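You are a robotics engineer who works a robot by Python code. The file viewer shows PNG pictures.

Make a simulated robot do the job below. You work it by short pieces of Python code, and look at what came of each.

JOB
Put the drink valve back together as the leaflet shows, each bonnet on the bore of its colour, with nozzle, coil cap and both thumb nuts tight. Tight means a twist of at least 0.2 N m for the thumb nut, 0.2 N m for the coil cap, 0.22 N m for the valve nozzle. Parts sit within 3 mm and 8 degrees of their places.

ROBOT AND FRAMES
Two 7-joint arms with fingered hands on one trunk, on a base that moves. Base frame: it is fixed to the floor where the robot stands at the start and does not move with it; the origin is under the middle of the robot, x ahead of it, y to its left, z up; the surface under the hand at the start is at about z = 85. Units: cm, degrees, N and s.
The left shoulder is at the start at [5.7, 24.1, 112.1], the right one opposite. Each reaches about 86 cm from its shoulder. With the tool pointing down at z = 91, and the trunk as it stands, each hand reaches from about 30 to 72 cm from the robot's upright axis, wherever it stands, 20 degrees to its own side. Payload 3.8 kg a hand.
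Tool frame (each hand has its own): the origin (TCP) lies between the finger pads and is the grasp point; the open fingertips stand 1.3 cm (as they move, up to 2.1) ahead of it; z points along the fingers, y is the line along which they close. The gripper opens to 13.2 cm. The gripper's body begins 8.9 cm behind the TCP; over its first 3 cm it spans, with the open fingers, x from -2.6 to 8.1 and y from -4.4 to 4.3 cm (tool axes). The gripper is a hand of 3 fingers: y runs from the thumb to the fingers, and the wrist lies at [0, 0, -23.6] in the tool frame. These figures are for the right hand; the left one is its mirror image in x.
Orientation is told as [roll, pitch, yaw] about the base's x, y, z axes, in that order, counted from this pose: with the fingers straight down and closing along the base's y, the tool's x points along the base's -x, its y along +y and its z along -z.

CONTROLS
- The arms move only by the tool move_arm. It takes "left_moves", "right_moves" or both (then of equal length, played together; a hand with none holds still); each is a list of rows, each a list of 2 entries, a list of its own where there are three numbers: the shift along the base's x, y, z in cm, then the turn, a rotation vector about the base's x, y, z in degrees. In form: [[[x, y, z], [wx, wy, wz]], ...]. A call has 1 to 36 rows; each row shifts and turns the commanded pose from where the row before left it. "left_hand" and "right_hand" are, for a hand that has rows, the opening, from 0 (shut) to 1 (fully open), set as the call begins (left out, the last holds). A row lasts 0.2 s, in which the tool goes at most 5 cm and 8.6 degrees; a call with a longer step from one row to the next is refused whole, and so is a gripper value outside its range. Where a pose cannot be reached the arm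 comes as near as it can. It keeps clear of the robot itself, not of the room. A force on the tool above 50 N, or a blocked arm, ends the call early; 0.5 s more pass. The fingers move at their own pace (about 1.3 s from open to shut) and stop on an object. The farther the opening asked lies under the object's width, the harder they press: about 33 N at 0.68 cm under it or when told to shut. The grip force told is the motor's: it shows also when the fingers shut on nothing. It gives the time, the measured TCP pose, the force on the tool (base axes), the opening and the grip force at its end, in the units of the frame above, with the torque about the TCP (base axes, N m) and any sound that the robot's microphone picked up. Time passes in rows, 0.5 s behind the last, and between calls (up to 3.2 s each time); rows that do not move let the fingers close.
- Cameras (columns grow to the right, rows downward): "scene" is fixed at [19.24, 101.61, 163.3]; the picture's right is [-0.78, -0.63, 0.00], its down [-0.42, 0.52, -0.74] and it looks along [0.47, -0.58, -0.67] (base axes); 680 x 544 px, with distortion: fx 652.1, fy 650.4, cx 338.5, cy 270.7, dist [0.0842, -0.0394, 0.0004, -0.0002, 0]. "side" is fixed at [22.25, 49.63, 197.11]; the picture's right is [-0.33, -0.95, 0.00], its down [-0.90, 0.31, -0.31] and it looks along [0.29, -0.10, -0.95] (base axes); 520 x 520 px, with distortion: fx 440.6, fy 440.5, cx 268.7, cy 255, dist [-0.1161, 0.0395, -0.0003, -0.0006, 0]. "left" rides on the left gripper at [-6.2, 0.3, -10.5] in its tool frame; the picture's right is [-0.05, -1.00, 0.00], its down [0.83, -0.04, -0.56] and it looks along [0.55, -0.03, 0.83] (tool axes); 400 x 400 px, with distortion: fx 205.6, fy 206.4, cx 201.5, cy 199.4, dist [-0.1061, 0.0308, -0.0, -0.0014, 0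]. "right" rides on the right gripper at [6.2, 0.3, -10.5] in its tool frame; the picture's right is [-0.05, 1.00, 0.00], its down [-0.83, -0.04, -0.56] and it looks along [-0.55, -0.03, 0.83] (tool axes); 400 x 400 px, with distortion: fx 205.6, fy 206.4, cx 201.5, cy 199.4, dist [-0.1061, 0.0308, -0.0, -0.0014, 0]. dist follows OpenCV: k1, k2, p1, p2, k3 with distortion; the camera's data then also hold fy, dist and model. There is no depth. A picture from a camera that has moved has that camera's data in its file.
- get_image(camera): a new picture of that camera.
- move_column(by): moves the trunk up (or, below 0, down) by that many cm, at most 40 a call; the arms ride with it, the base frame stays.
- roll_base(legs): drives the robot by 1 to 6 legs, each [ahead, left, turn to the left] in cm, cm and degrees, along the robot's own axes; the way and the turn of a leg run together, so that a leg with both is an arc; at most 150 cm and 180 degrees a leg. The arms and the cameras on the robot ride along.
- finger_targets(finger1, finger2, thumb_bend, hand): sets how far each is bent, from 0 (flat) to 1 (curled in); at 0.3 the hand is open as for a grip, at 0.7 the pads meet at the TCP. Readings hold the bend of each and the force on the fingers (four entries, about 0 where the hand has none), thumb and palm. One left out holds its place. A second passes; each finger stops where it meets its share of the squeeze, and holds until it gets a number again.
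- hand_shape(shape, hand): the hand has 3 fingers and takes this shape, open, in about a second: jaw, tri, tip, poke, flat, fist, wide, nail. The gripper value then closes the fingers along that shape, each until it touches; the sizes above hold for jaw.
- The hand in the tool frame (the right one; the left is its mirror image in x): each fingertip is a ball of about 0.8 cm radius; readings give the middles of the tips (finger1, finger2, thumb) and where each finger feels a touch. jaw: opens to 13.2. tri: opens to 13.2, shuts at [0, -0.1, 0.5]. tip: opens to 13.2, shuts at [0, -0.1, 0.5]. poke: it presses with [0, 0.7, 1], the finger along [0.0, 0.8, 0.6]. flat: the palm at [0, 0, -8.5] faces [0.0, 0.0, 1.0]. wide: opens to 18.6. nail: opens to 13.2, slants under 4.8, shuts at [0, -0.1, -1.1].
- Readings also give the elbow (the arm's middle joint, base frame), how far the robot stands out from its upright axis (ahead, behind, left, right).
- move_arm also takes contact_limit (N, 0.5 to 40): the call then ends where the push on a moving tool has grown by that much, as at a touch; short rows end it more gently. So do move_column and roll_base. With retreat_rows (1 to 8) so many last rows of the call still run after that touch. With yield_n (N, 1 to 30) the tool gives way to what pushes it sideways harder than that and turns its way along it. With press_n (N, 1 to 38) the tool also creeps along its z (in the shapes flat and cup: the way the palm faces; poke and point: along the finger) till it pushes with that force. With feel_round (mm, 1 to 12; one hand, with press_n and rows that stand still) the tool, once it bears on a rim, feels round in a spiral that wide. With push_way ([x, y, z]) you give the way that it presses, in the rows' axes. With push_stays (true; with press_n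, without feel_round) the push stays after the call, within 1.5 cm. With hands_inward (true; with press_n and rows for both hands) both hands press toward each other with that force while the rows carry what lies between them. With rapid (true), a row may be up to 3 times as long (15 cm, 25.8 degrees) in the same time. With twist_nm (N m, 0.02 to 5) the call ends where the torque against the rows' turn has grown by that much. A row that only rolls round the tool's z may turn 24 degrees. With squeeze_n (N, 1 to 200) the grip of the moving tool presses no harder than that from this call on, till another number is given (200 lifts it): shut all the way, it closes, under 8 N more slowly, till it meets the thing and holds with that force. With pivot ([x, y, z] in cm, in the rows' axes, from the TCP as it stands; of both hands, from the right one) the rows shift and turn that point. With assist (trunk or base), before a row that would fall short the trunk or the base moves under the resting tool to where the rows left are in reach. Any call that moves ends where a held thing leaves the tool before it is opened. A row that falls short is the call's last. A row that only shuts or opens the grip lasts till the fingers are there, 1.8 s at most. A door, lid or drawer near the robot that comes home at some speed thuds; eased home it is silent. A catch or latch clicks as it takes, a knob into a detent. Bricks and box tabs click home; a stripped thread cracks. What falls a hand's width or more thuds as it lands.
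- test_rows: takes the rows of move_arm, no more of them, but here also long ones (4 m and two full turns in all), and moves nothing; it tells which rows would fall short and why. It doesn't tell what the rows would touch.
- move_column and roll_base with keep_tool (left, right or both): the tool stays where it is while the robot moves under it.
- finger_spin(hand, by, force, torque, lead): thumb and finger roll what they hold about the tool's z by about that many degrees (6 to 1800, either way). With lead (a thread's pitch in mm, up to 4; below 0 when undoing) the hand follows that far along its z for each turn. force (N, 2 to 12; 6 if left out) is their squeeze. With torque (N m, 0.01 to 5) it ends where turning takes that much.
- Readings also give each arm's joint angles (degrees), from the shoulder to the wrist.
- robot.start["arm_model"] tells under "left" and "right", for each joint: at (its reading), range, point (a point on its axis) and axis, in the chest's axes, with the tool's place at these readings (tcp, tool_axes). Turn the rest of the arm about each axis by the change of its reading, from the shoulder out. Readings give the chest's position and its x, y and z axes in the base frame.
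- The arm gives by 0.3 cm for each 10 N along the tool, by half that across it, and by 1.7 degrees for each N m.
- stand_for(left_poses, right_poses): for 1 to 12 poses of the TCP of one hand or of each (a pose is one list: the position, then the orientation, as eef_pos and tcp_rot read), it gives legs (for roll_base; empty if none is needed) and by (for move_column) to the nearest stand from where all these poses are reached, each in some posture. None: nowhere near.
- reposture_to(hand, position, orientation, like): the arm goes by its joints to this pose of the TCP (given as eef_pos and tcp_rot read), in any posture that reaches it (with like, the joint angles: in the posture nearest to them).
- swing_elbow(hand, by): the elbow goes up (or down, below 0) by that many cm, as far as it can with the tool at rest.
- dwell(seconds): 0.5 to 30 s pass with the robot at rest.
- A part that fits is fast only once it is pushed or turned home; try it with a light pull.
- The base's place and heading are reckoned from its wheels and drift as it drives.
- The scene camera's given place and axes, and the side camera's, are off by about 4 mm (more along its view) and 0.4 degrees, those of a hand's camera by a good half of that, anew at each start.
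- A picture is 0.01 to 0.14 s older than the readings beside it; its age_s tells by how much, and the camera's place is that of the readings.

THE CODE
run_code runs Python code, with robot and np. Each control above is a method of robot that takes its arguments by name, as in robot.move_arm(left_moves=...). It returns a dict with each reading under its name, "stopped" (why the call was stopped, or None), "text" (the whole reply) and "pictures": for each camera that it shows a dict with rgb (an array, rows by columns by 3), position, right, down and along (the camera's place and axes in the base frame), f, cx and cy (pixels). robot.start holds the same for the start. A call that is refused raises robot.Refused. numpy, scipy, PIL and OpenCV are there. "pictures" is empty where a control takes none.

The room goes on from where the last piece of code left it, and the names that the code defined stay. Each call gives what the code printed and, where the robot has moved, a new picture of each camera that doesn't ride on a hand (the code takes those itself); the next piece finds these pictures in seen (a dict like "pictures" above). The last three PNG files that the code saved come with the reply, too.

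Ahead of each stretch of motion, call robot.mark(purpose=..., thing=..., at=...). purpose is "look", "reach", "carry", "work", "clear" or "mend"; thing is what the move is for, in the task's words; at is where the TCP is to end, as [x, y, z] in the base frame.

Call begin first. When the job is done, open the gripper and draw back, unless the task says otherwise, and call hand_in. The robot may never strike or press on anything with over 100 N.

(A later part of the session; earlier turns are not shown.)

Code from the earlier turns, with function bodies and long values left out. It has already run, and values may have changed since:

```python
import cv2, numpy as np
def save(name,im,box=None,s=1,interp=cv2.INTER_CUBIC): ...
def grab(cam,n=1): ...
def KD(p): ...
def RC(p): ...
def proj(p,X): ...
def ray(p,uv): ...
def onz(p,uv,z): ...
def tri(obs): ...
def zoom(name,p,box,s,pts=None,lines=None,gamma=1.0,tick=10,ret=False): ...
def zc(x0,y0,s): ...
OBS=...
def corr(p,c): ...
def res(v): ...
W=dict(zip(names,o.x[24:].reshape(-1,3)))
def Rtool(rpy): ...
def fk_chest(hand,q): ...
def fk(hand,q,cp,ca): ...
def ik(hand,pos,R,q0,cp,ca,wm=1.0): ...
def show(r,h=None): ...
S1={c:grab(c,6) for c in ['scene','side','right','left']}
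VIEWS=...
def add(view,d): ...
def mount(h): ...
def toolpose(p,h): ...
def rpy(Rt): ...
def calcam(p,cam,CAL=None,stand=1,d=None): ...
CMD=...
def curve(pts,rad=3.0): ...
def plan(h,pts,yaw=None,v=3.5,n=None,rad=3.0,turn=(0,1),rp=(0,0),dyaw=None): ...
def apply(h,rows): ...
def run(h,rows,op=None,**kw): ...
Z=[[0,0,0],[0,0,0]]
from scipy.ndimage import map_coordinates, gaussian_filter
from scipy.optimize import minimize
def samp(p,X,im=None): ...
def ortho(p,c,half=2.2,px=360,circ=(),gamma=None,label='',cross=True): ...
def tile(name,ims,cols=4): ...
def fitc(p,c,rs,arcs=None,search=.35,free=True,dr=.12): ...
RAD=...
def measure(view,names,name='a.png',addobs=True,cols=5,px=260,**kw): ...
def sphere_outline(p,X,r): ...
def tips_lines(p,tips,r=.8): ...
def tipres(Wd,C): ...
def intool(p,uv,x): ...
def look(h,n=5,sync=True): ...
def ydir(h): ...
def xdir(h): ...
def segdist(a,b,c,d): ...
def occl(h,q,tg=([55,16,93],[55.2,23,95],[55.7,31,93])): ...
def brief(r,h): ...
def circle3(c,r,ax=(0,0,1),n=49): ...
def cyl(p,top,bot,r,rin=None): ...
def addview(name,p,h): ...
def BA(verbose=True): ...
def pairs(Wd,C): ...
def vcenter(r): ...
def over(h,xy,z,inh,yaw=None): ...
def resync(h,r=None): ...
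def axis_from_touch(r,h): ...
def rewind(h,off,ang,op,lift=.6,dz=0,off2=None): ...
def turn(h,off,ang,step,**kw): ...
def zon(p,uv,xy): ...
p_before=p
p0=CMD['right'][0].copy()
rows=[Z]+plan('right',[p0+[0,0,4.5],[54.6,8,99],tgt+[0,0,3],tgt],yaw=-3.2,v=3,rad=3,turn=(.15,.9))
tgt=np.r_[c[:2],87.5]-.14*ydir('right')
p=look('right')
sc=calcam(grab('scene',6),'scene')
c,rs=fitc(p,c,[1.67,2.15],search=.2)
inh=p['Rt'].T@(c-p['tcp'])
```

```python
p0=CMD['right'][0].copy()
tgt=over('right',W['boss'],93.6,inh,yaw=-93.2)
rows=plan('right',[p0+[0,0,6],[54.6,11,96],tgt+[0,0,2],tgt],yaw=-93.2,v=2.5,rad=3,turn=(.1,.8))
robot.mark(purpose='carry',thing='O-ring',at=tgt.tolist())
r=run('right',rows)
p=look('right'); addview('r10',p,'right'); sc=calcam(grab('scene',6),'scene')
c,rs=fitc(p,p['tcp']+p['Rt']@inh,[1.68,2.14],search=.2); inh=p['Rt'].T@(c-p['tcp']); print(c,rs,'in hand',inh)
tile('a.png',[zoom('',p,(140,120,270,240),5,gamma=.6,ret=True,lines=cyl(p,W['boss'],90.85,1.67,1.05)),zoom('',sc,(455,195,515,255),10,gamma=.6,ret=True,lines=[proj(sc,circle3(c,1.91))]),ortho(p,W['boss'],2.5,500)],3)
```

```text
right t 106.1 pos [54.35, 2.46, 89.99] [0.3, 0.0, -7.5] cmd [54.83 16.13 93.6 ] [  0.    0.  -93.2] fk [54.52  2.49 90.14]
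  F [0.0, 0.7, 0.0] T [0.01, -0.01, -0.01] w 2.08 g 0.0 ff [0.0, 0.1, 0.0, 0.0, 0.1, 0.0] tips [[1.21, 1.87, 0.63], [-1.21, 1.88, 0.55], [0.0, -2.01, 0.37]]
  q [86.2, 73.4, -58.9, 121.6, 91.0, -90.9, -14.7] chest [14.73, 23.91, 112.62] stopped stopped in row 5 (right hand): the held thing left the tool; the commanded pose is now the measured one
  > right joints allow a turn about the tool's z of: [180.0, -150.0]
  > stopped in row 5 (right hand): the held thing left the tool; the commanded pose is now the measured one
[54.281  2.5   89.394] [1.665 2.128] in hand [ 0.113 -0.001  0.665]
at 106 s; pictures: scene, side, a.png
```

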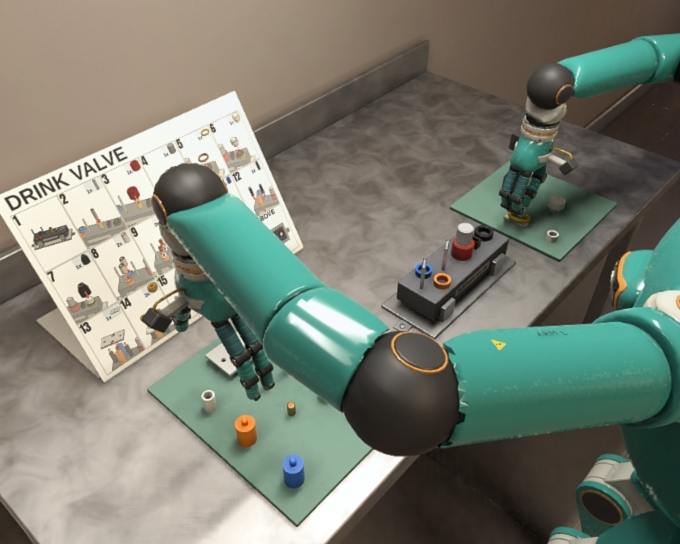

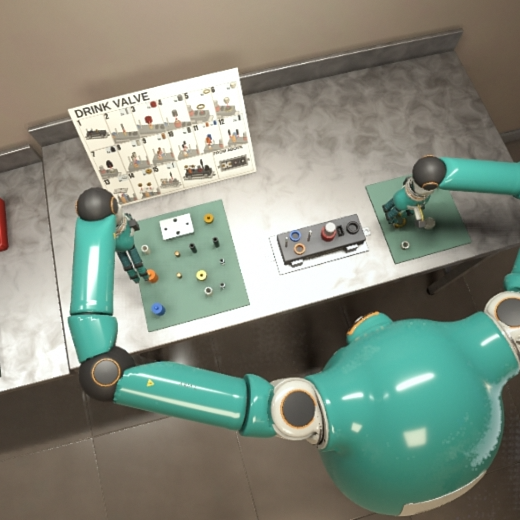

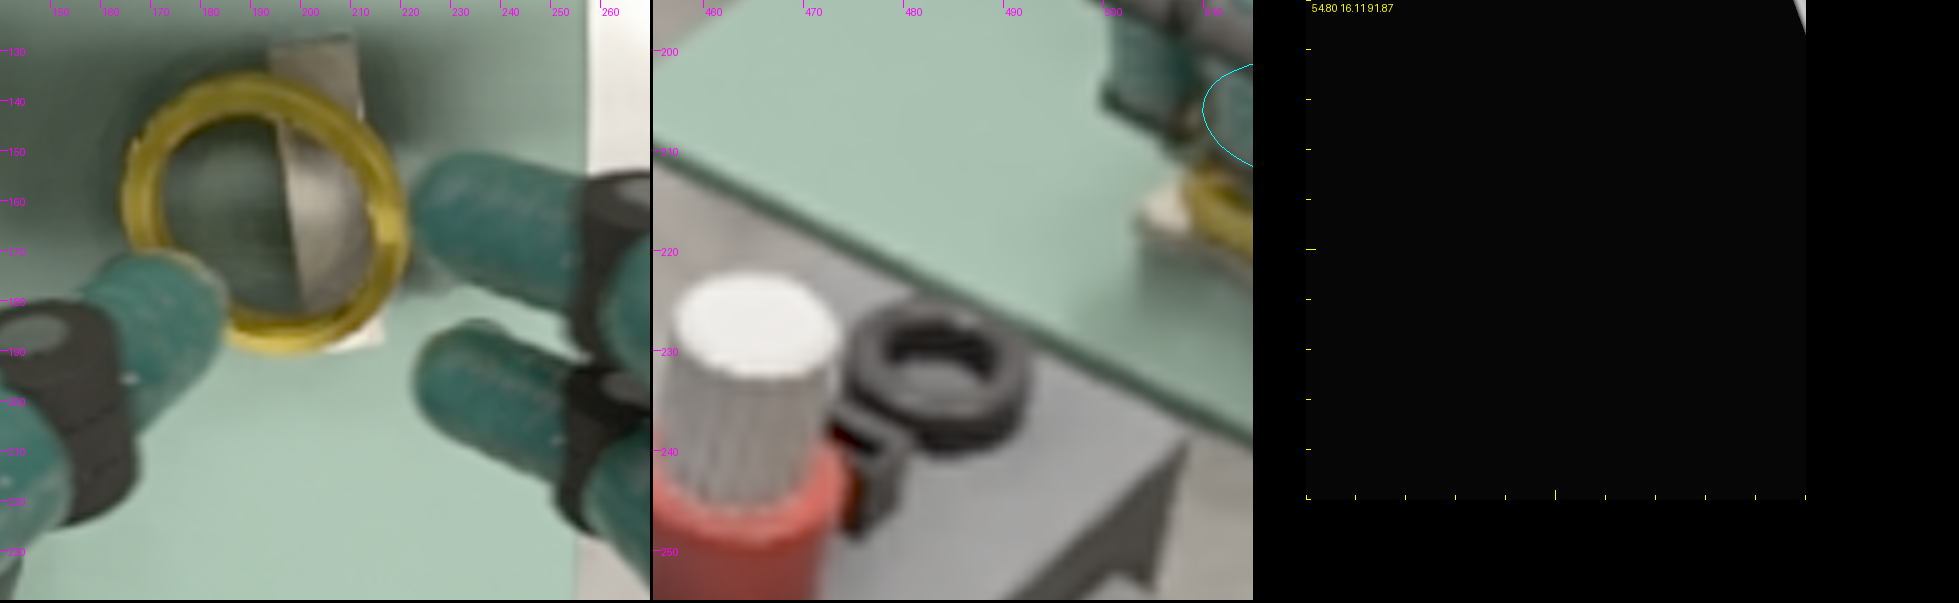

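```python
del VIEWS['r10']
p=resync('right'); print(p['tcp'],rpy(p['Rt'])); sc=calcam(grab('scene',8),'scene'); sd=calcam(grab('side',8),'side')
def yellow(im):
    im=im+1; return np.clip(((im[...,0]+im[...,1])/2-im[...,2])/((im[...,0]+im[...,1])/2)-.25,0,.3)/.3*(im[...,0]>.85*im[...,1])
def fitring(views,c0,n0=(0,0),R=1.91):
    ims=[gaussian_filter(yellow(q['f32']),s) for q,s in views]
    def sc_(v):
        X=circle3(v[:3],R,(v[3],v[4],1),73)[:-1]; s=0
        for (q,_),im in zip(views,ims):
            uv=proj(q,X); s+=map_coordinates(im,[uv[:,1],uv[:,0]],order=1).mean()
        return -s
    x0=np.r_[c0,n0]; o=minimize(sc_,x0,method='Nelder-Mead',options=dict(xatol=.002,fatol=1e-5,initial_simplex=np.vstack([x0,x0+np.diag([.15,.15,.15,.1,.1])]),maxfev=3000)); return o.x,o.fun
best=min((fitring([(p,2.5),(sc,1)],[54.1,1.7,86.6],n) for n in[(0,-.4),(0,0),(0,.4),(-.2,-.3)]),key=lambda a:a[1]); v=best[0]; print(best,np.degrees(np.arctan(np.hypot(*v[3:]))))
X=circle3(v[:3],1.91,(v[3],v[4],1)); print(X[:,2].min(),X[:,2].max())
tile('a.png',[zoom('',p,(150,115,250,205),7,gamma=.6,ret=True,lines=[proj(p,X)]),zoom('',sc,(490,190,545,235),12,gamma=.6,ret=True,lines=[proj(sc,X)])],3)
```

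```text
[54.398  2.478 90.06 ] [ 0.266  0.043 -7.544]
(array([54.473,  1.537, 86.233,  0.04 , -0.621]), np.float64(-1.501664161682129)) 31.879706671280942
85.22577790170207 87.24017299032774
at 107 s; pictures: a.png
```

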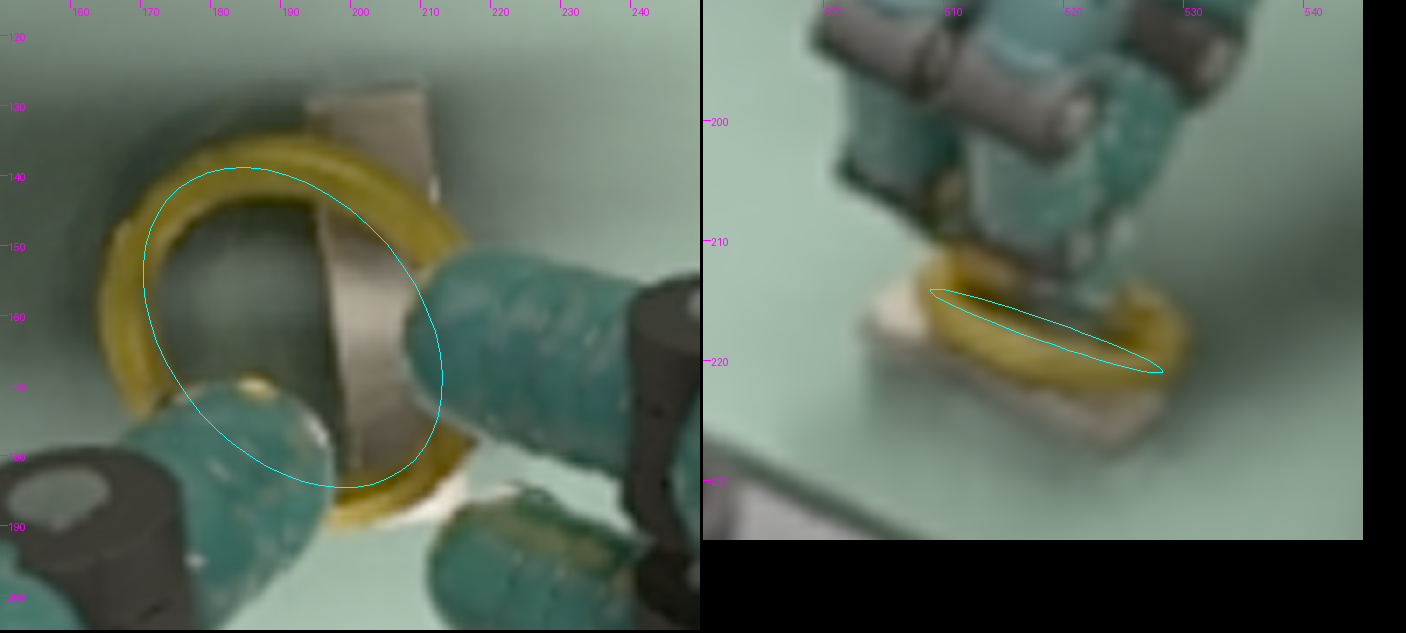

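```python
ph=np.array([(167.6,160),(189,138.4),(218,165),(195.6,187),(207,147),(212.3,180),(174,144)])
ps=np.array([(490+(968-703)/12,190+315/12),(490+(1060-703)/12,190+370/12),(490+(1165-703)/12,190+335/12),(490+(945-703)/12,190+268/12)])
def rf(v):
    X=circle3(v[:3],1.91,(v[3],v[4],1),721); o=[]
    for q,pp in((p,ph),(sc,ps)):
        uv=proj(q,X); o+=list(np.linalg.norm(uv[None]-pp[:,None],axis=2).min(1))
    return np.array(o)
o=minimize(lambda v:(rf(v)**2).sum(),[54.1,1.7,86.7,0,-.4],method='Nelder-Mead',options=dict(maxfev=4000)); v=o.x; print(v,rf(v).round(1),np.degrees(np.arctan(np.hypot(*v[3:]))))
X=circle3(v[:3],1.91,(v[3],v[4],1)); print(X[X[:,2].argmin()],X[X[:,2].argmax()])
for uv in[(193.5,129.5),(210.5,128),(216.5,188)]: print('bar',onz(p,uv,86.75))
p9=calcam(VIEWS['r9']['p'],'right'); print(ortho.__name__)
tile('a.png',[zoom('',p,(150,115,250,205),7,gamma=.6,ret=True,lines=[proj(p,X)]),zoom('',sc,(490,190,545,235),12,gamma=.6,ret=True,lines=[proj(sc,X)])],3)
zoom('b.png',calcam(S1['scene'],'scene'),(455,105,520,175),14,gamma=.7)
```

```text
[54.388  1.645 86.682  0.001 -0.294] [0.  0.6 0.7 0.4 0.7 0.1 0.2 0.5 0.8 0.4 0. ] 16.3753161018192
[54.388 -0.187 86.143] [54.389  3.478 87.22 ]
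bar [51.911  2.286 86.75 ]
bar [52.019  3.416 86.75 ]
bar [56.667  3.138 86.75 ]
ortho
at 107 s; pictures: a.png, b.png
```

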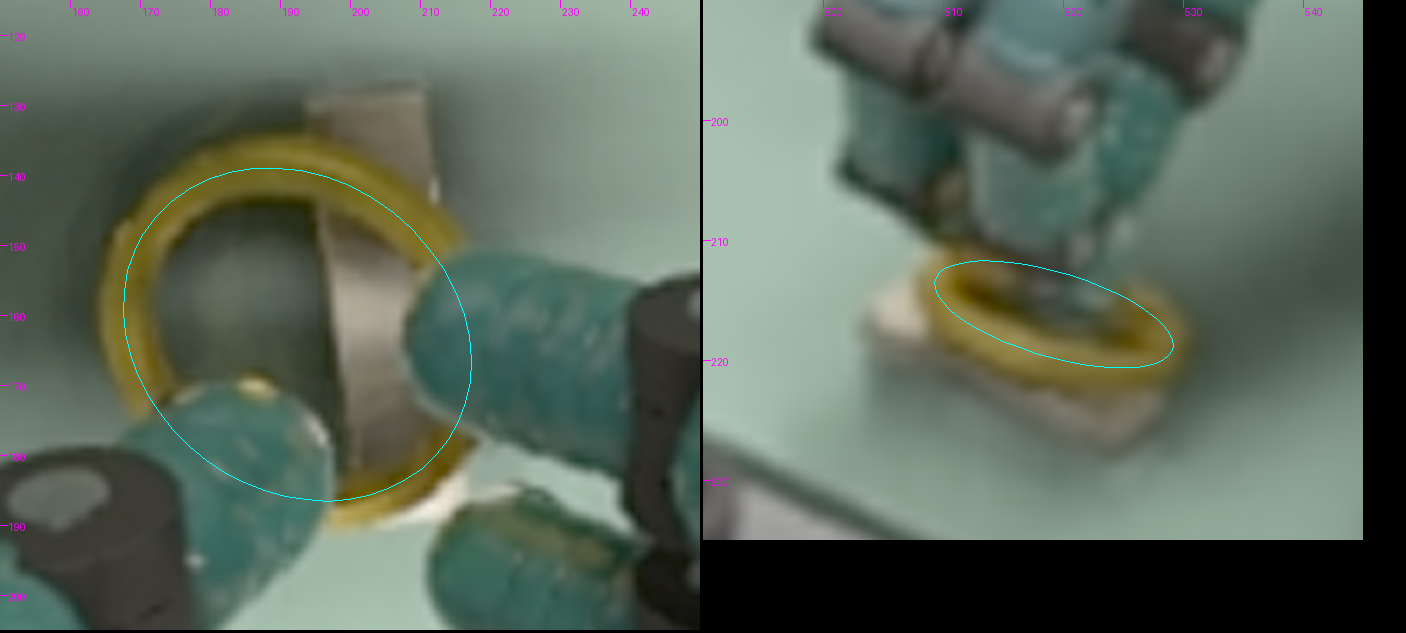

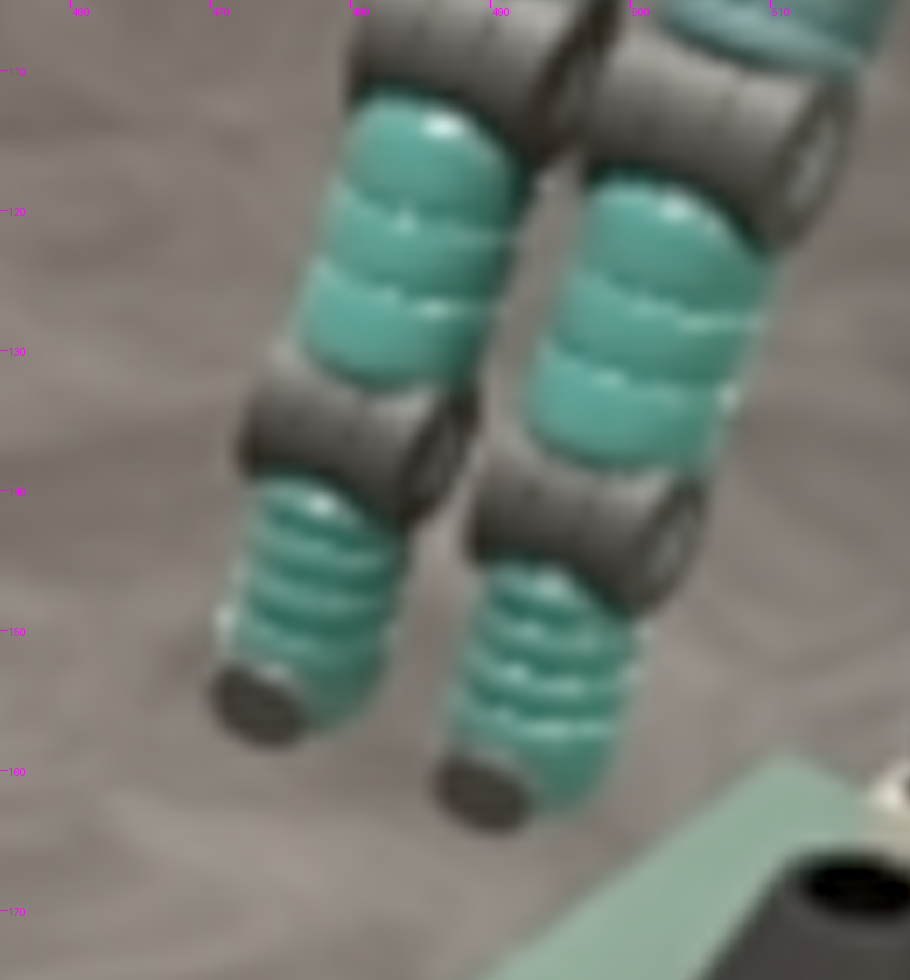

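```python
RING=v.copy()
robot.mark(purpose='mend',thing='O-ring',at=[54.4,1.65,90.0])
r=robot.hand_shape(shape='nail',hand='right'); brief(r,'right')
r=run('right',plan('right',[[54.4,2.0,90.0]],yaw=-3.2,n=3)+[Z],op=5.0)
p=look('right'); sc=calcam(grab('scene',8),'scene')
tile('a.png',[zoom('',p,(70,120,330,240),6,gamma=.6,ret=True,lines=tips_lines(p,r['right_fingertips']))],3)
zoom('b.png',sc,(485,170,555,235),12,gamma=.6)
```

```text
right t 107.6 pos [54.36, 2.46, 89.99] [0.3, 0.0, -7.5] cmd [54.4   2.48 90.06] [ 0.   0.  -7.5] fk [54.52  2.5  90.15]
  F [0.6, 0.7, -0.1] T [-0.02, -0.02, 0.05] w 12.29 g 0.0 ff [0.0, 0.0, 0.0, 0.1, 0.1, 0.0] tips [[1.22, 7.04, 0.65], [-1.23, 7.15, 0.68], [-0.02, -7.22, 0.54]]
  q [86.2, 73.4, -58.9, 121.6, 91.0, -90.9, -14.7] chest [14.73, 23.92, 112.62] stopped None
right t 108.9 pos [54.36, 2.06, 89.98] [0.3, 0.0, -2.9] cmd [54.4  2.  90. ] [ 0.   0.  -3.2] fk [54.56  2.   90.12]
  F [0.0, -0.4, -0.1] T [0.01, 0.04, 0.02] w 7.21 g 0.1 ff [0.0, 0.0, 0.0, 0.0, 0.0, 0.0] tips [[1.15, 3.73, -0.18], [-1.15, 3.51, -0.4], [0.01, -4.91, 0.37]]
  q [85.8, 74.1, -58.7, 121.5, 91.1, -90.8, -20.1] chest [14.73, 23.92, 112.62] stopped None
  > right joints allow a turn about the tool's z of: [190.0, -150.0]
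at 109 s; pictures: scene, side, a.png, b.png
```

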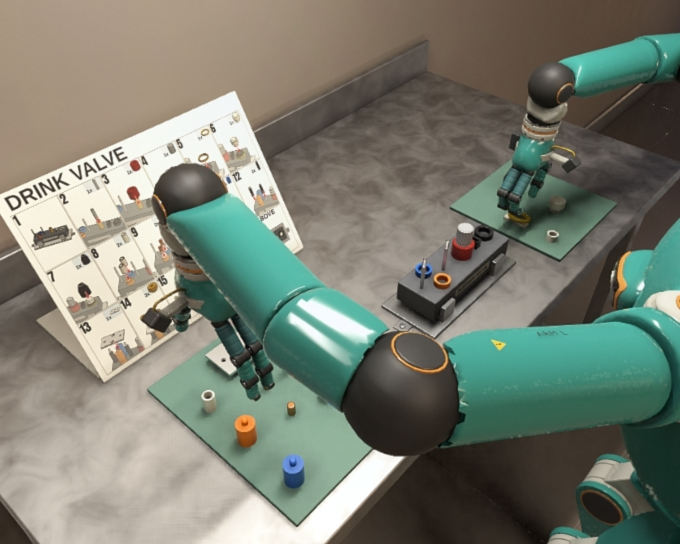

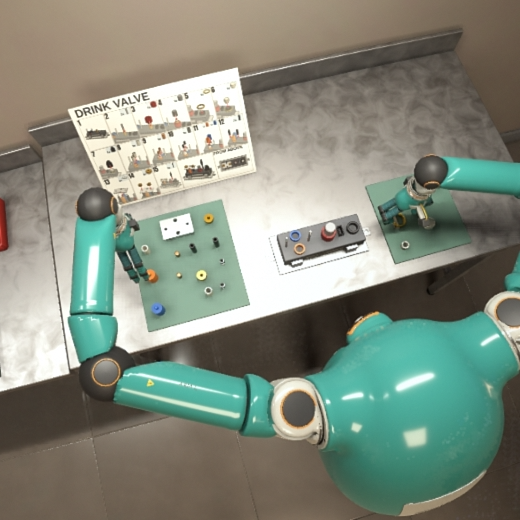

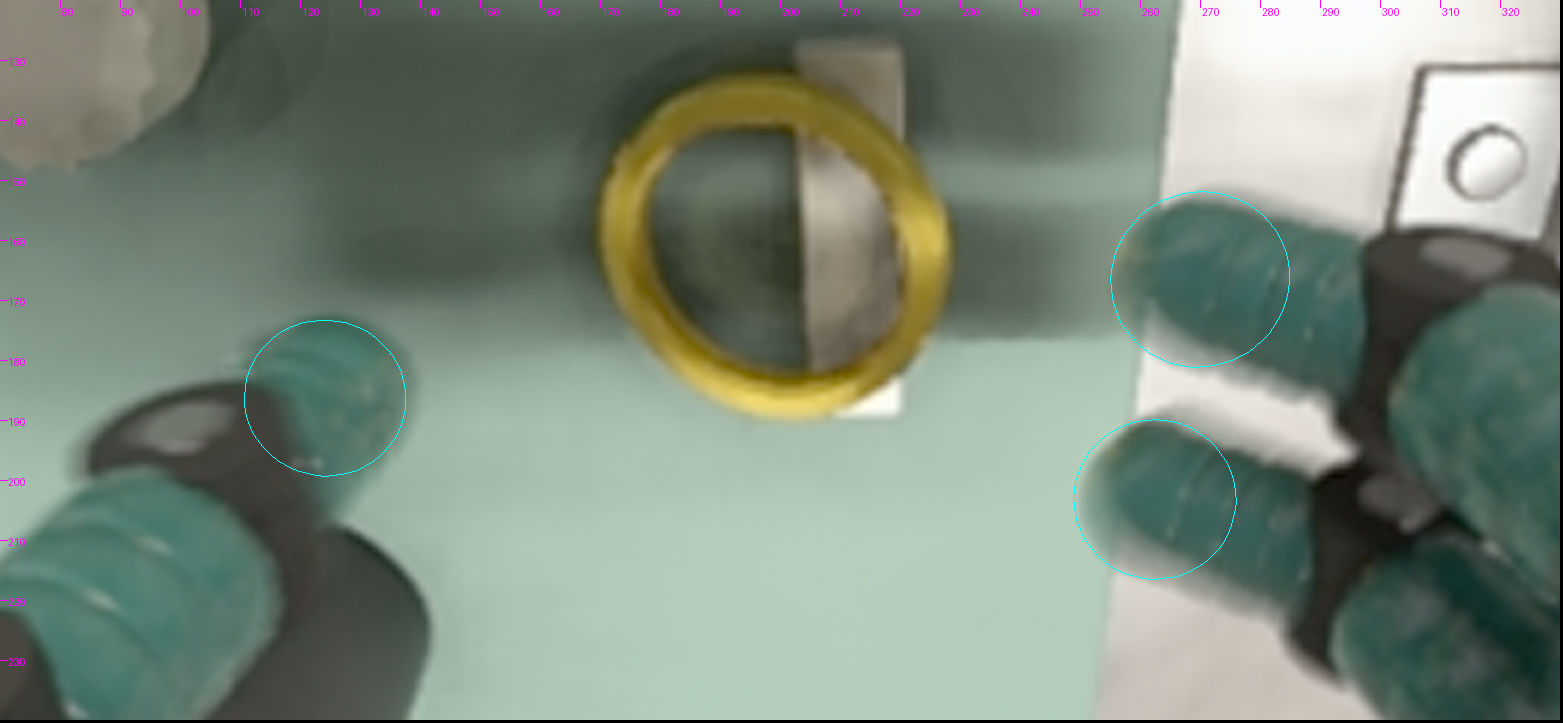

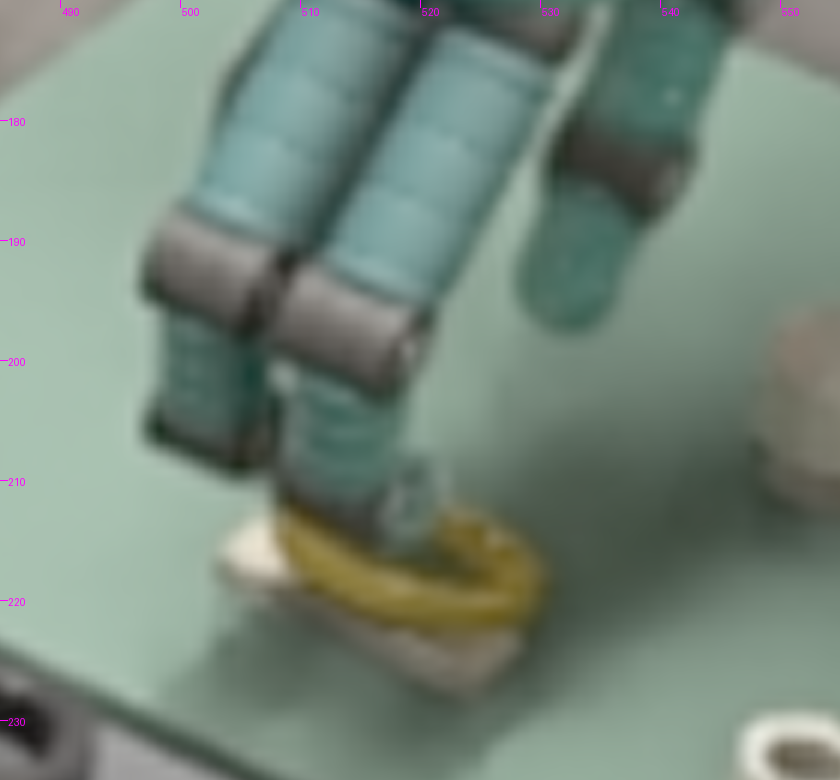

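```python
r=robot.dwell(seconds=0.5); brief(r,'right')
p=look('right',8); sc=calcam(grab('scene',8),'scene')
tile('a.png',[zoom('',p,(70,120,330,240),6,gamma=.6,ret=True,lines=tips_lines(p,r['right_fingertips']))],3)
zoom('b.png',sc,(485,170,555,235),12,gamma=.6)
best=fitring([(p,2.5)],RING[:3],RING[3:]); print(best)
```

```text
right t 109.8 pos [54.36, 2.07, 89.99] [0.3, 0.0, -2.9] cmd [54.42  2.05 90.05] [ 0.   0.  -3.2] fk [54.56  2.   90.12]
  F [-0.3, 0.6, -0.1] T [0.01, 0.04, -0.04] w 5.03 g 0.1 ff [0.0, 0.1, 0.0, 0.0, 0.1, 0.1] tips [[1.23, 3.15, -1.0], [-1.17, 3.23, -0.88], [0.0, -3.51, -0.76]]
  q [85.8, 74.1, -58.7, 121.5, 91.1, -90.8, -20.0] chest [14.73, 23.92, 112.62] stopped None
  > left_mean force: [-0.01, 0.21, -0.15]
  > right_mean force: [-0.25, -0.21, -0.17]
(array([54.385,  1.707, 86.596, -0.018, -0.299]), np.float64(-0.9264507293701172))
at 110 s; pictures: scene, side, a.png, b.png
```

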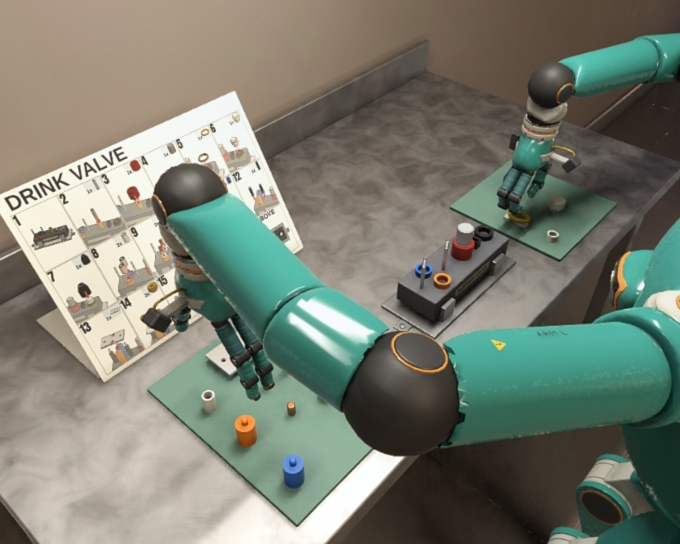

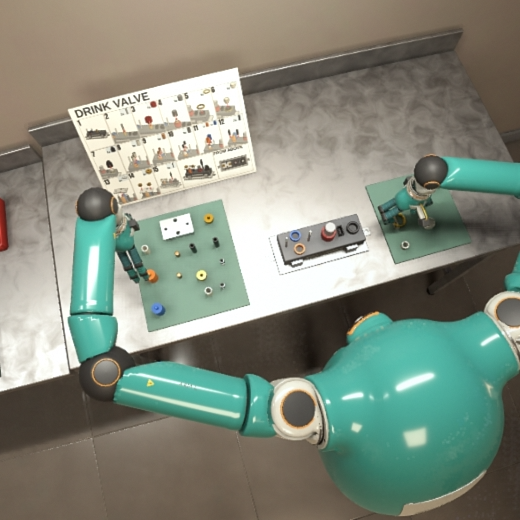

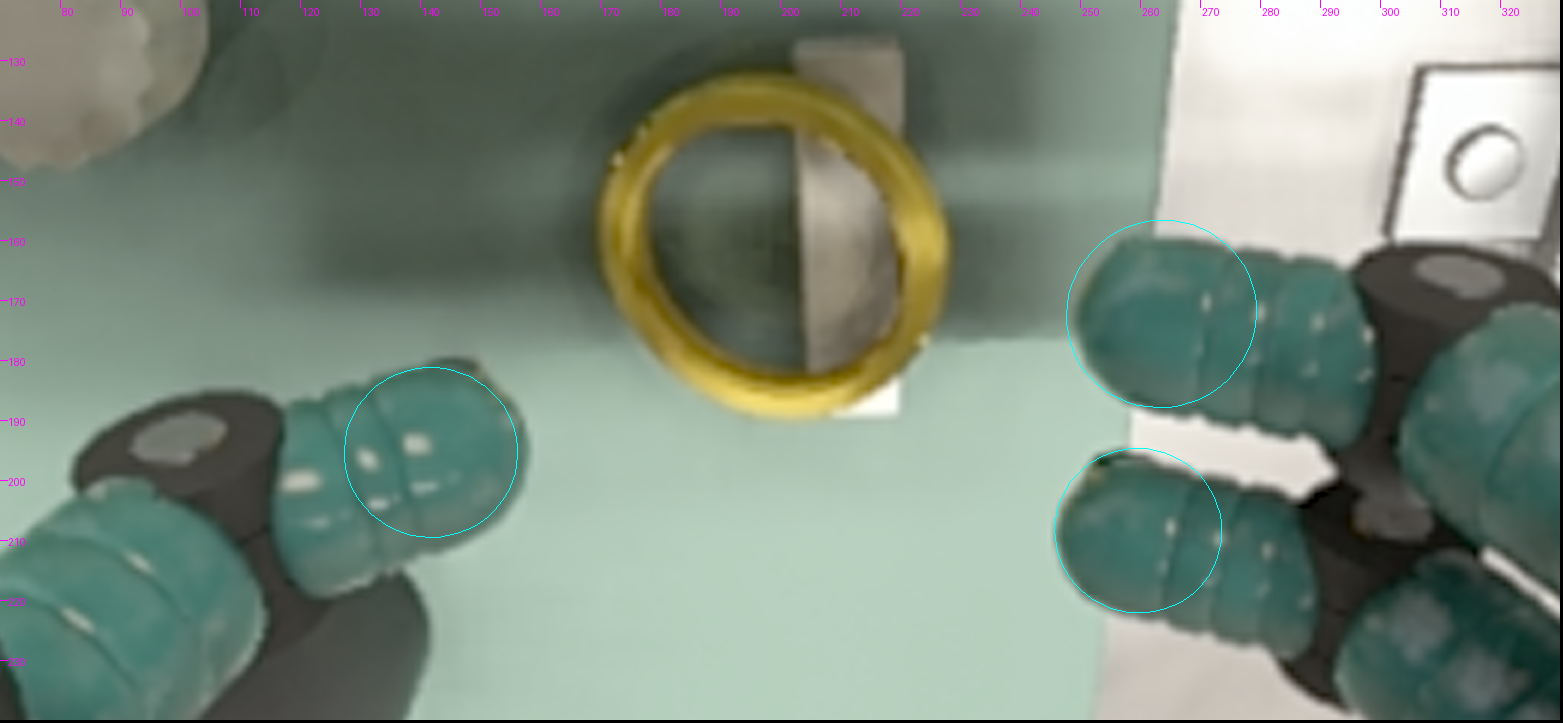

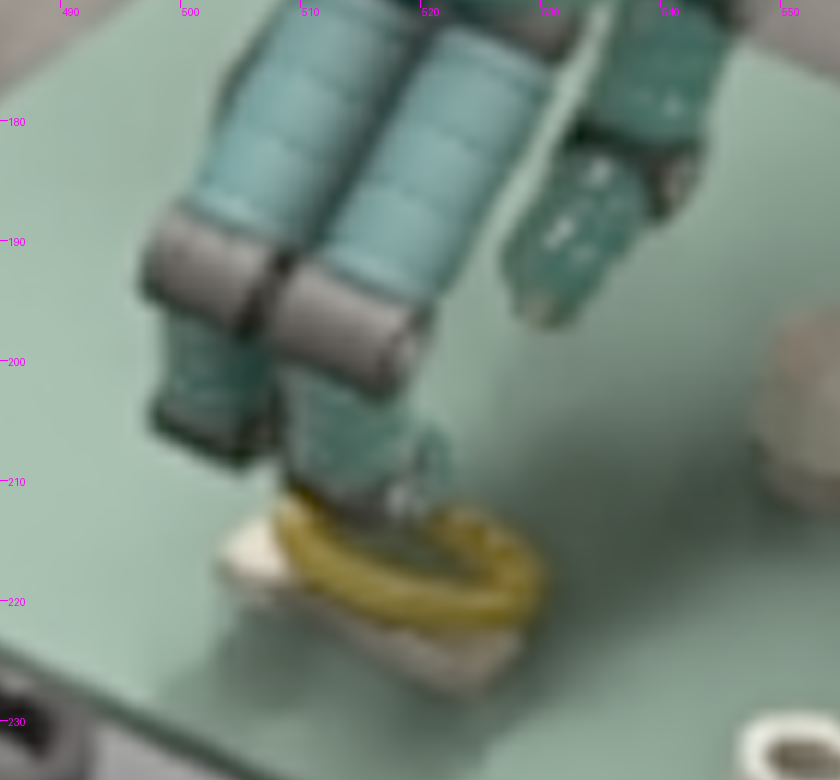

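```python
robot.mark(purpose='mend',thing='O-ring',at=[54.45,3.55,85.9])
r=run('right',plan('right',[[54.38,2.1,88],[54.38,2.1,86.5]],v=1.5)+[[[0,0,-.15],[0,0,0]]]*8,contact_limit=2.5)
p=look('right'); print(p['tcp'])
tile('a.png',[zoom('',p,(110,130,300,240),6,gamma=.6,ret=True)],3)
```

```text
right t 113.2 pos [54.5, 1.94, 85.69] [0.3, 0.0, -2.9] cmd [54.38  2.1  85.3 ] [ 0.   0.  -3.2] fk [54.49  2.06 85.79]
  F [0.5, -0.2, -0.3] T [-0.04, -0.01, 0.02] w 4.98 g 0.1 ff [0.0, 0.0, 0.1, 0.1, 0.5, 0.0] tips [[1.19, 3.34, -0.99], [-1.17, 3.27, -0.87], [0.0, -3.39, -1.03]]
  q [81.3, 72.3, -61.0, 121.1, 85.4, -87.2, -20.1] chest [14.72, 23.92, 112.62] stopped stopped in row 11 (right hand): the force on the tool changed by as much as was asked; the commanded pose now lies on the row's line, as far along as the tool got
  > right_touch: [-, -, [0.02, -2.89, -0.13]]
  > right joints allow a turn about the tool's z of: [190.0, -150.0]
  > stopped in row 11 (right hand): the force on the tool changed by as much as was asked; the commanded pose now lies on the row's line, as far along as the tool got
[54.445  2.056 85.719]
at 113 s; pictures: scene, side, a.png
```

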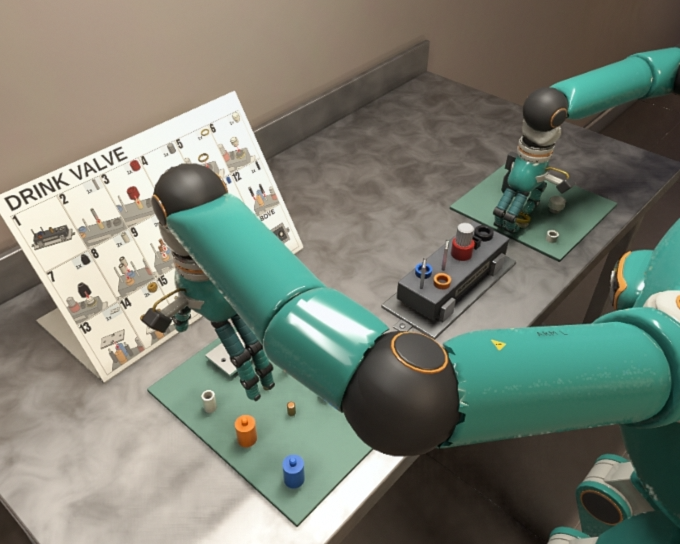

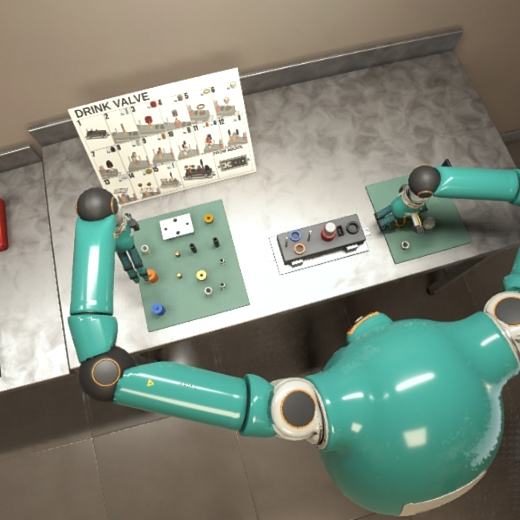

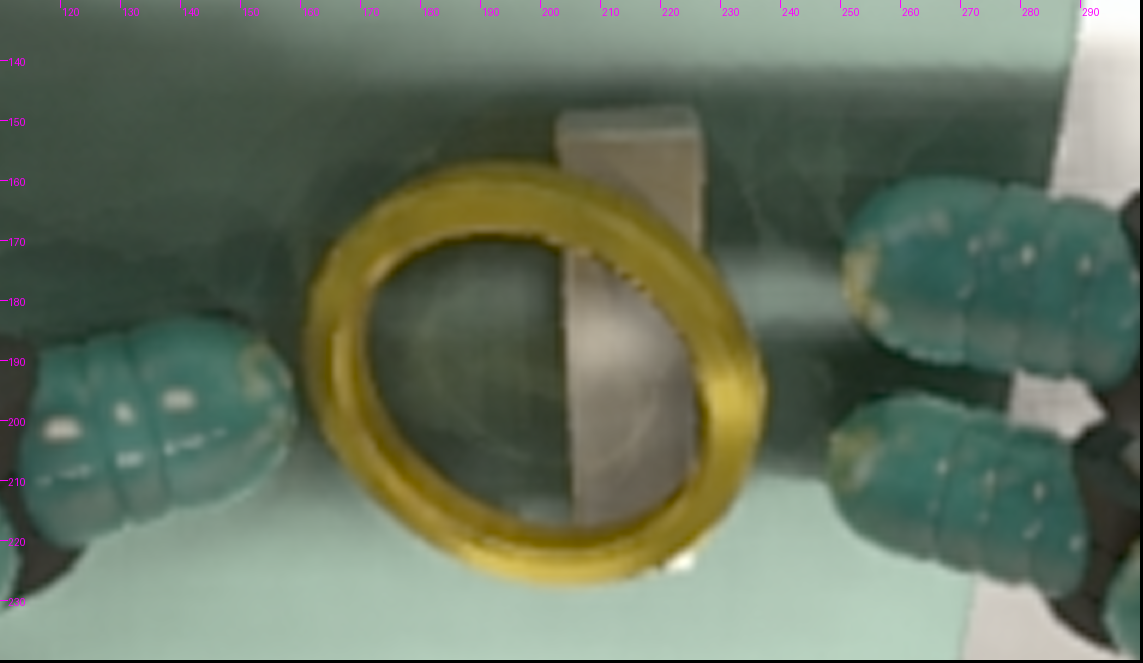

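```python
p0=CMD['right'][0].copy(); yd=ydir('right')
r=run('right',plan('right',[p0+[-.03,0,.1],p0+[-.03,0,.1]+yd*1.5],v=.3,rad=.1),contact_limit=4)
p=look('right'); sc=calcam(grab('scene',6),'scene'); print(p['tcp'])
best=min((fitring([(p,2.5)],c0,n) for c0,n in[([54.4,2.3,87],(0,-.7)),([54.4,2.6,87],(0,0)),([54.4,2,86.8],(0,-.45))]),key=lambda a:a[1]); v=best[0]; print(best)
X=circle3(v[:3],1.91,(v[3],v[4],1)); print(X[X[:,2].argmin()],X[X[:,2].argmax()])
tile('a.png',[zoom('',p,(110,130,300,250),5,gamma=.6,ret=True,lines=[proj(p,X)]),zoom('',sc,(490,190,545,235),12,gamma=.6,ret=True)],3)
```

```text
right t 115.0 pos [54.45, 3.61, 85.86] [0.3, 0.0, -2.9] cmd [54.5   3.55 85.82] [ 0.   0.  -3.2] fk [54.51  3.48 85.87]
  F [-0.4, -0.4, -0.7] T [0.0, 0.04, 0.01] w 5.01 g 0.0 ff [0.0, 0.0, 0.0, 0.0, 0.2, 0.0] tips [[1.19, 3.34, -0.99], [-1.17, 3.27, -0.87], [0.0, -3.39, -1.03]]
  q [82.3, 69.9, -61.3, 120.9, 85.0, -88.2, -17.9] chest [14.73, 23.92, 112.62] stopped None
  > right joints allow a turn about the tool's z of: [190.0, -150.0]
[54.46   3.559 85.832]
(array([54.511,  2.723, 87.153, -0.058, -0.703]), np.float64(-0.9775612950325012))
[54.325  1.173 86.053] [54.696  4.273 88.253]
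at 115 s; pictures: scene, side, a.png
```

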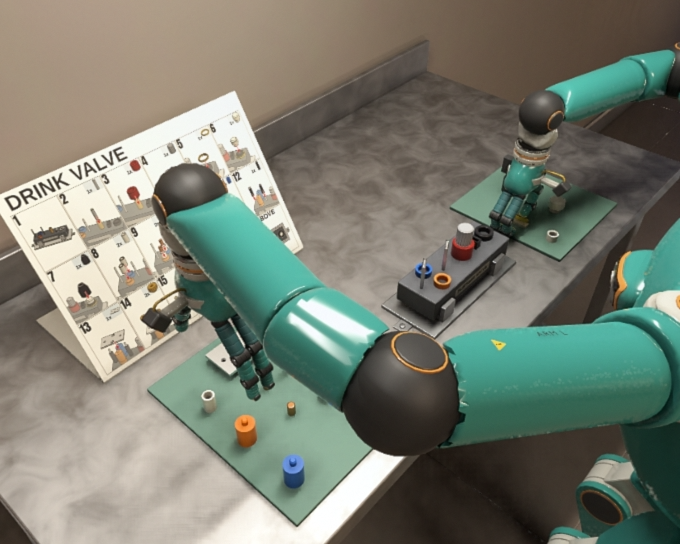

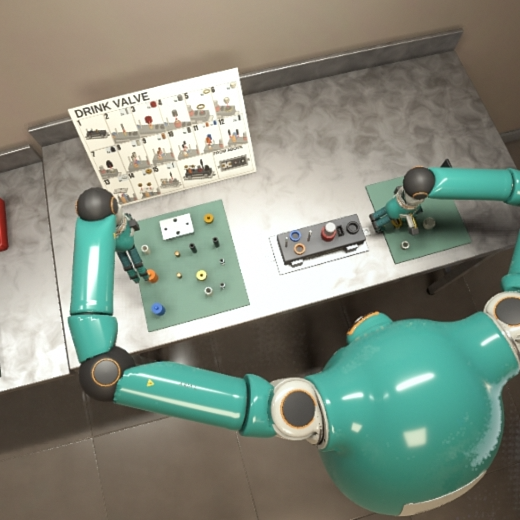

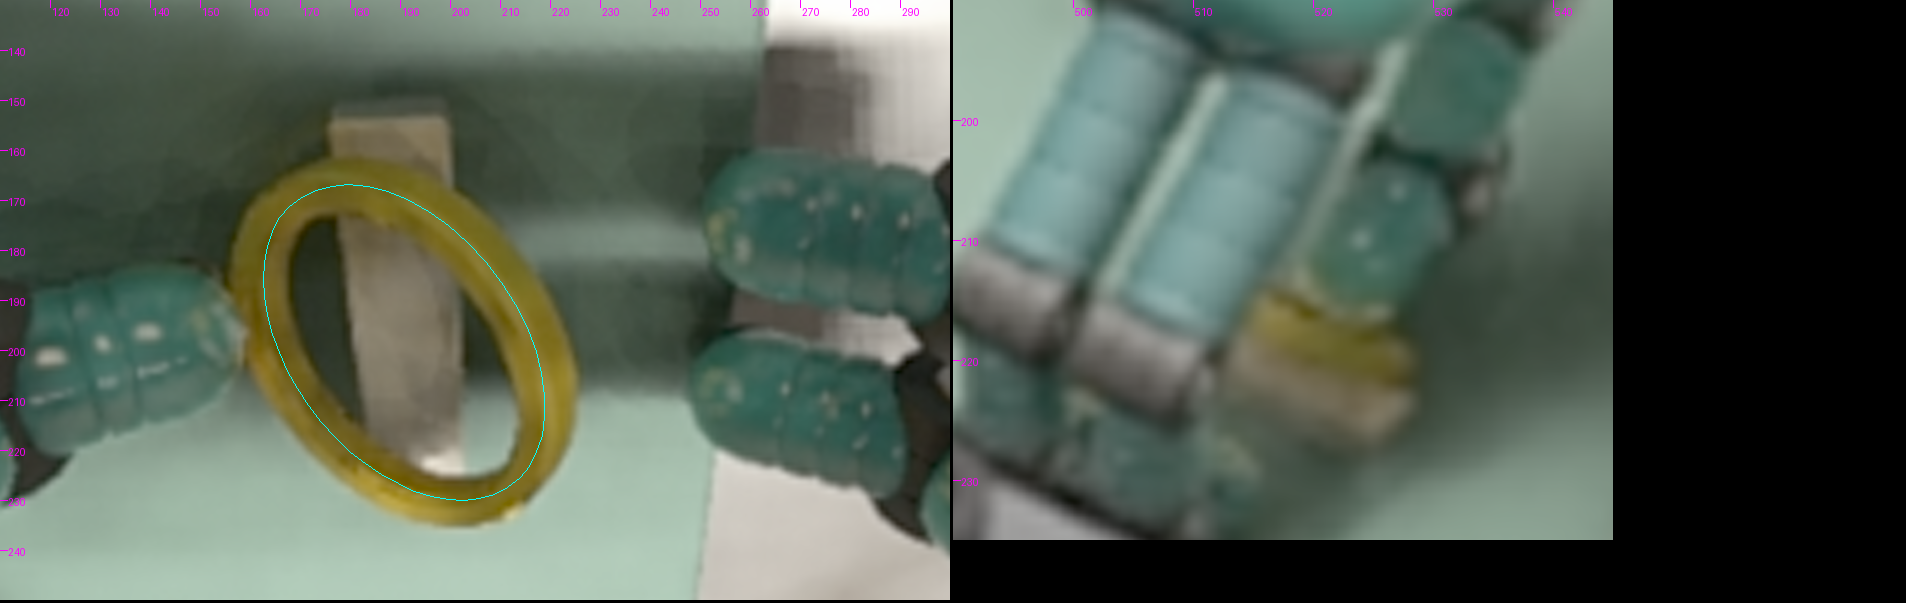

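```python
p0=CMD['right'][0].copy()
tgt=np.array([54.5,2.8,86.53])
robot.mark(purpose='mend',thing='O-ring',at=tgt.tolist())
r=run('right',plan('right',[p0+[0,-.25,.55],tgt],v=.17,rad=.3))
p=look('right'); sc=calcam(grab('scene',6),'scene'); print(p['tcp'])
best=min((fitring([(p,2.5)],c0,n) for c0,n in[([54.4,2.3,87],(0,-.7)),([54.5,2.8,87],(0,0)),([54.4,2,86.8],(0,-.45))]),key=lambda a:a[1]); v=best[0]; print(best)
X=circle3(v[:3],1.91,(v[3],v[4],1)); print(p['Rt'].T@(v[:3]-p['tcp']))
tile('a.png',[zoom('',p,(110,130,300,250),5,gamma=.6,ret=True,lines=[proj(p,X)]),zoom('',sc,(490,190,545,235),12,gamma=.6,ret=True)],3)
```

```text
right t 117.0 pos [54.45, 2.77, 86.48] [0.3, 0.0, -2.9] cmd [54.5   2.8  86.53] [ 0.   0.  -3.2] fk [54.61  2.79 86.59]
  F [1.2, 0.0, 0.4] T [-0.03, 0.01, 0.0] w 5.01 g 0.1 ff [0.0, 0.1, 0.0, 0.0, 0.0, 0.1] tips [[1.19, 3.34, -0.99], [-1.17, 3.27, -0.87], [0.0, -3.39, -1.03]]
  q [82.5, 71.3, -60.6, 121.0, 86.1, -88.4, -19.0] chest [14.73, 23.92, 112.62] stopped None
  > right joints allow a turn about the tool's z of: [190.0, -150.0]
[54.465  2.791 86.5  ]
(array([54.528,  2.901, 86.721, -0.021, -0.018]), np.float64(-0.9695069789886475))
[-0.057  0.115 -0.22 ]
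at 117 s; pictures: scene, side, a.png
```

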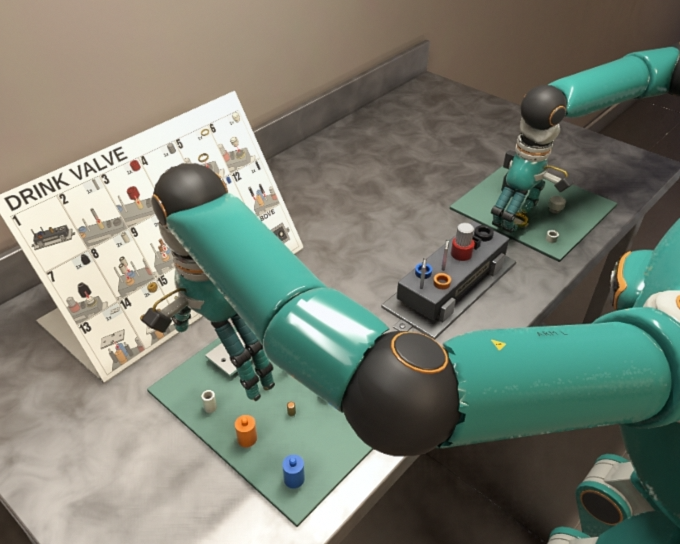

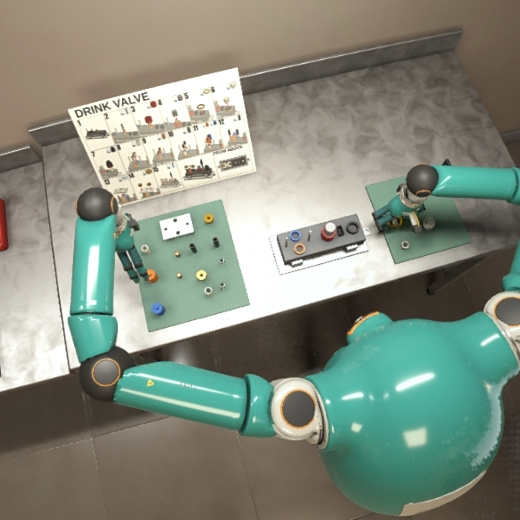

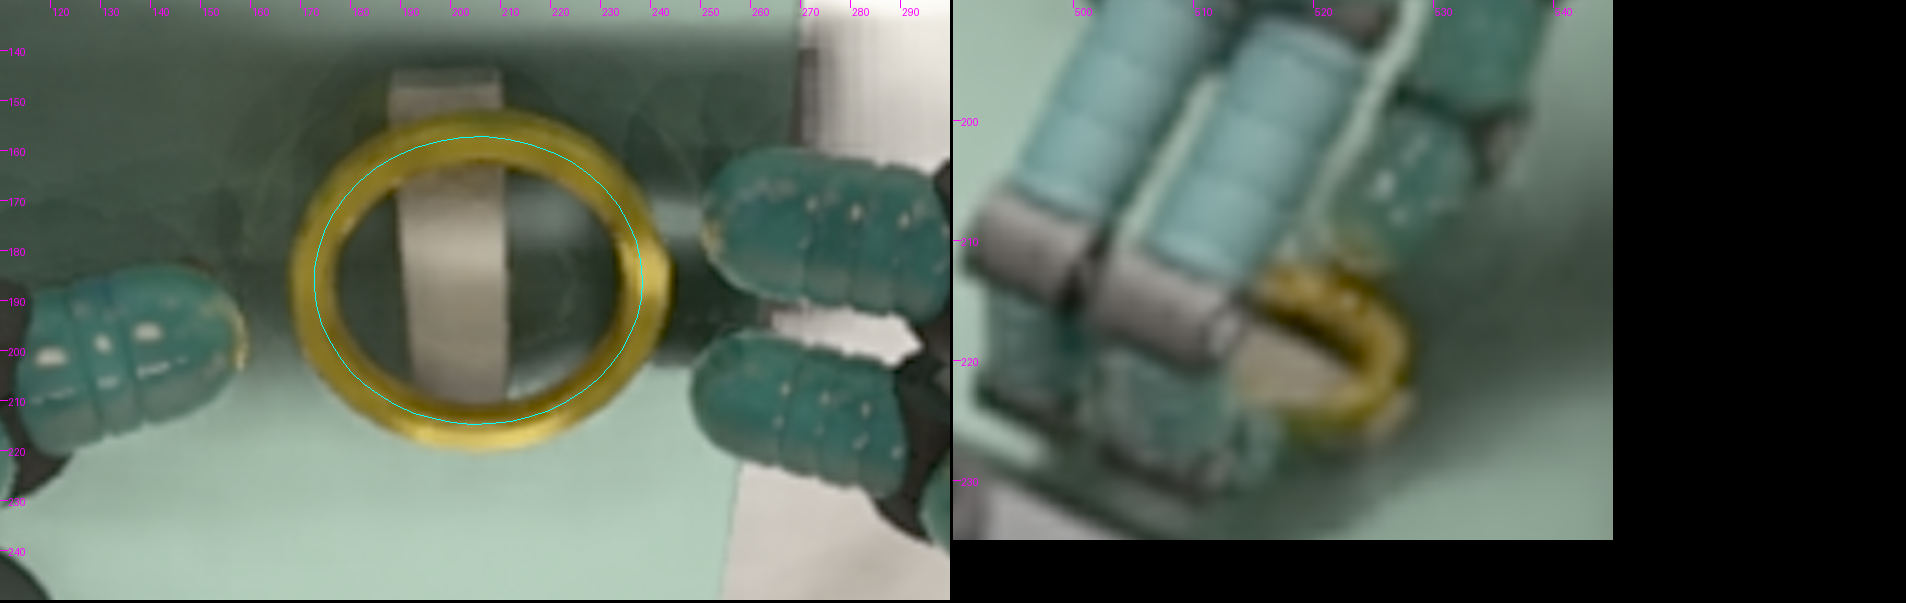

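```python
robot.mark(purpose='mend',thing='O-ring',at=[54.5,2.8,87.0])
r=run('right',[[[.03,0,-.1],[0,0,0]],Z,Z,Z,Z],op=2.9,squeeze_n=4)
p=look('right'); v1=fitring([(p,2.5)],v[:3],(0,0))[0]; print(v1,p['Rt'].T@(v1[:3]-p['tcp']))
tile('a.png',[zoom('',p,(130,130,280,250),5,gamma=.6,ret=True)],3)
```

```text
right t 118.5 pos [54.53, 2.88, 86.49] [0.3, 0.0, -2.9] cmd [54.5   2.79 86.4 ] [ 0.   0.  -3.2] fk [54.62  2.8  86.51]
  F [0.7, -0.5, 0.9] T [-0.03, -0.01, -0.02] w 3.47 g 2.5 ff [1.0, 0.8, 0.0, 0.0, 2.1, 0.0] tips [[1.22, 2.58, -1.07], [-1.14, 2.51, -1.11], [0.03, -2.54, -1.13]]
  q [82.4, 71.2, -60.6, 120.9, 86.0, -88.4, -19.1] chest [14.72, 23.92, 112.62] stopped None
  > left_mean force: [0.0, 0.39, -0.11]
  > right_mean force: [-0.13, -0.03, 0.96]
  > right_touch: [[0.71, 2.1, -0.4], [-0.66, 2.07, -0.35], [-0.18, -2.0, -0.5]]
  > right joints allow a turn about the tool's z of: [190.0, -150.0]
[54.683  2.861 86.431 -0.094 -0.067] [-0.175  0.04   0.039]
at 118 s; pictures: scene, side, a.png
```

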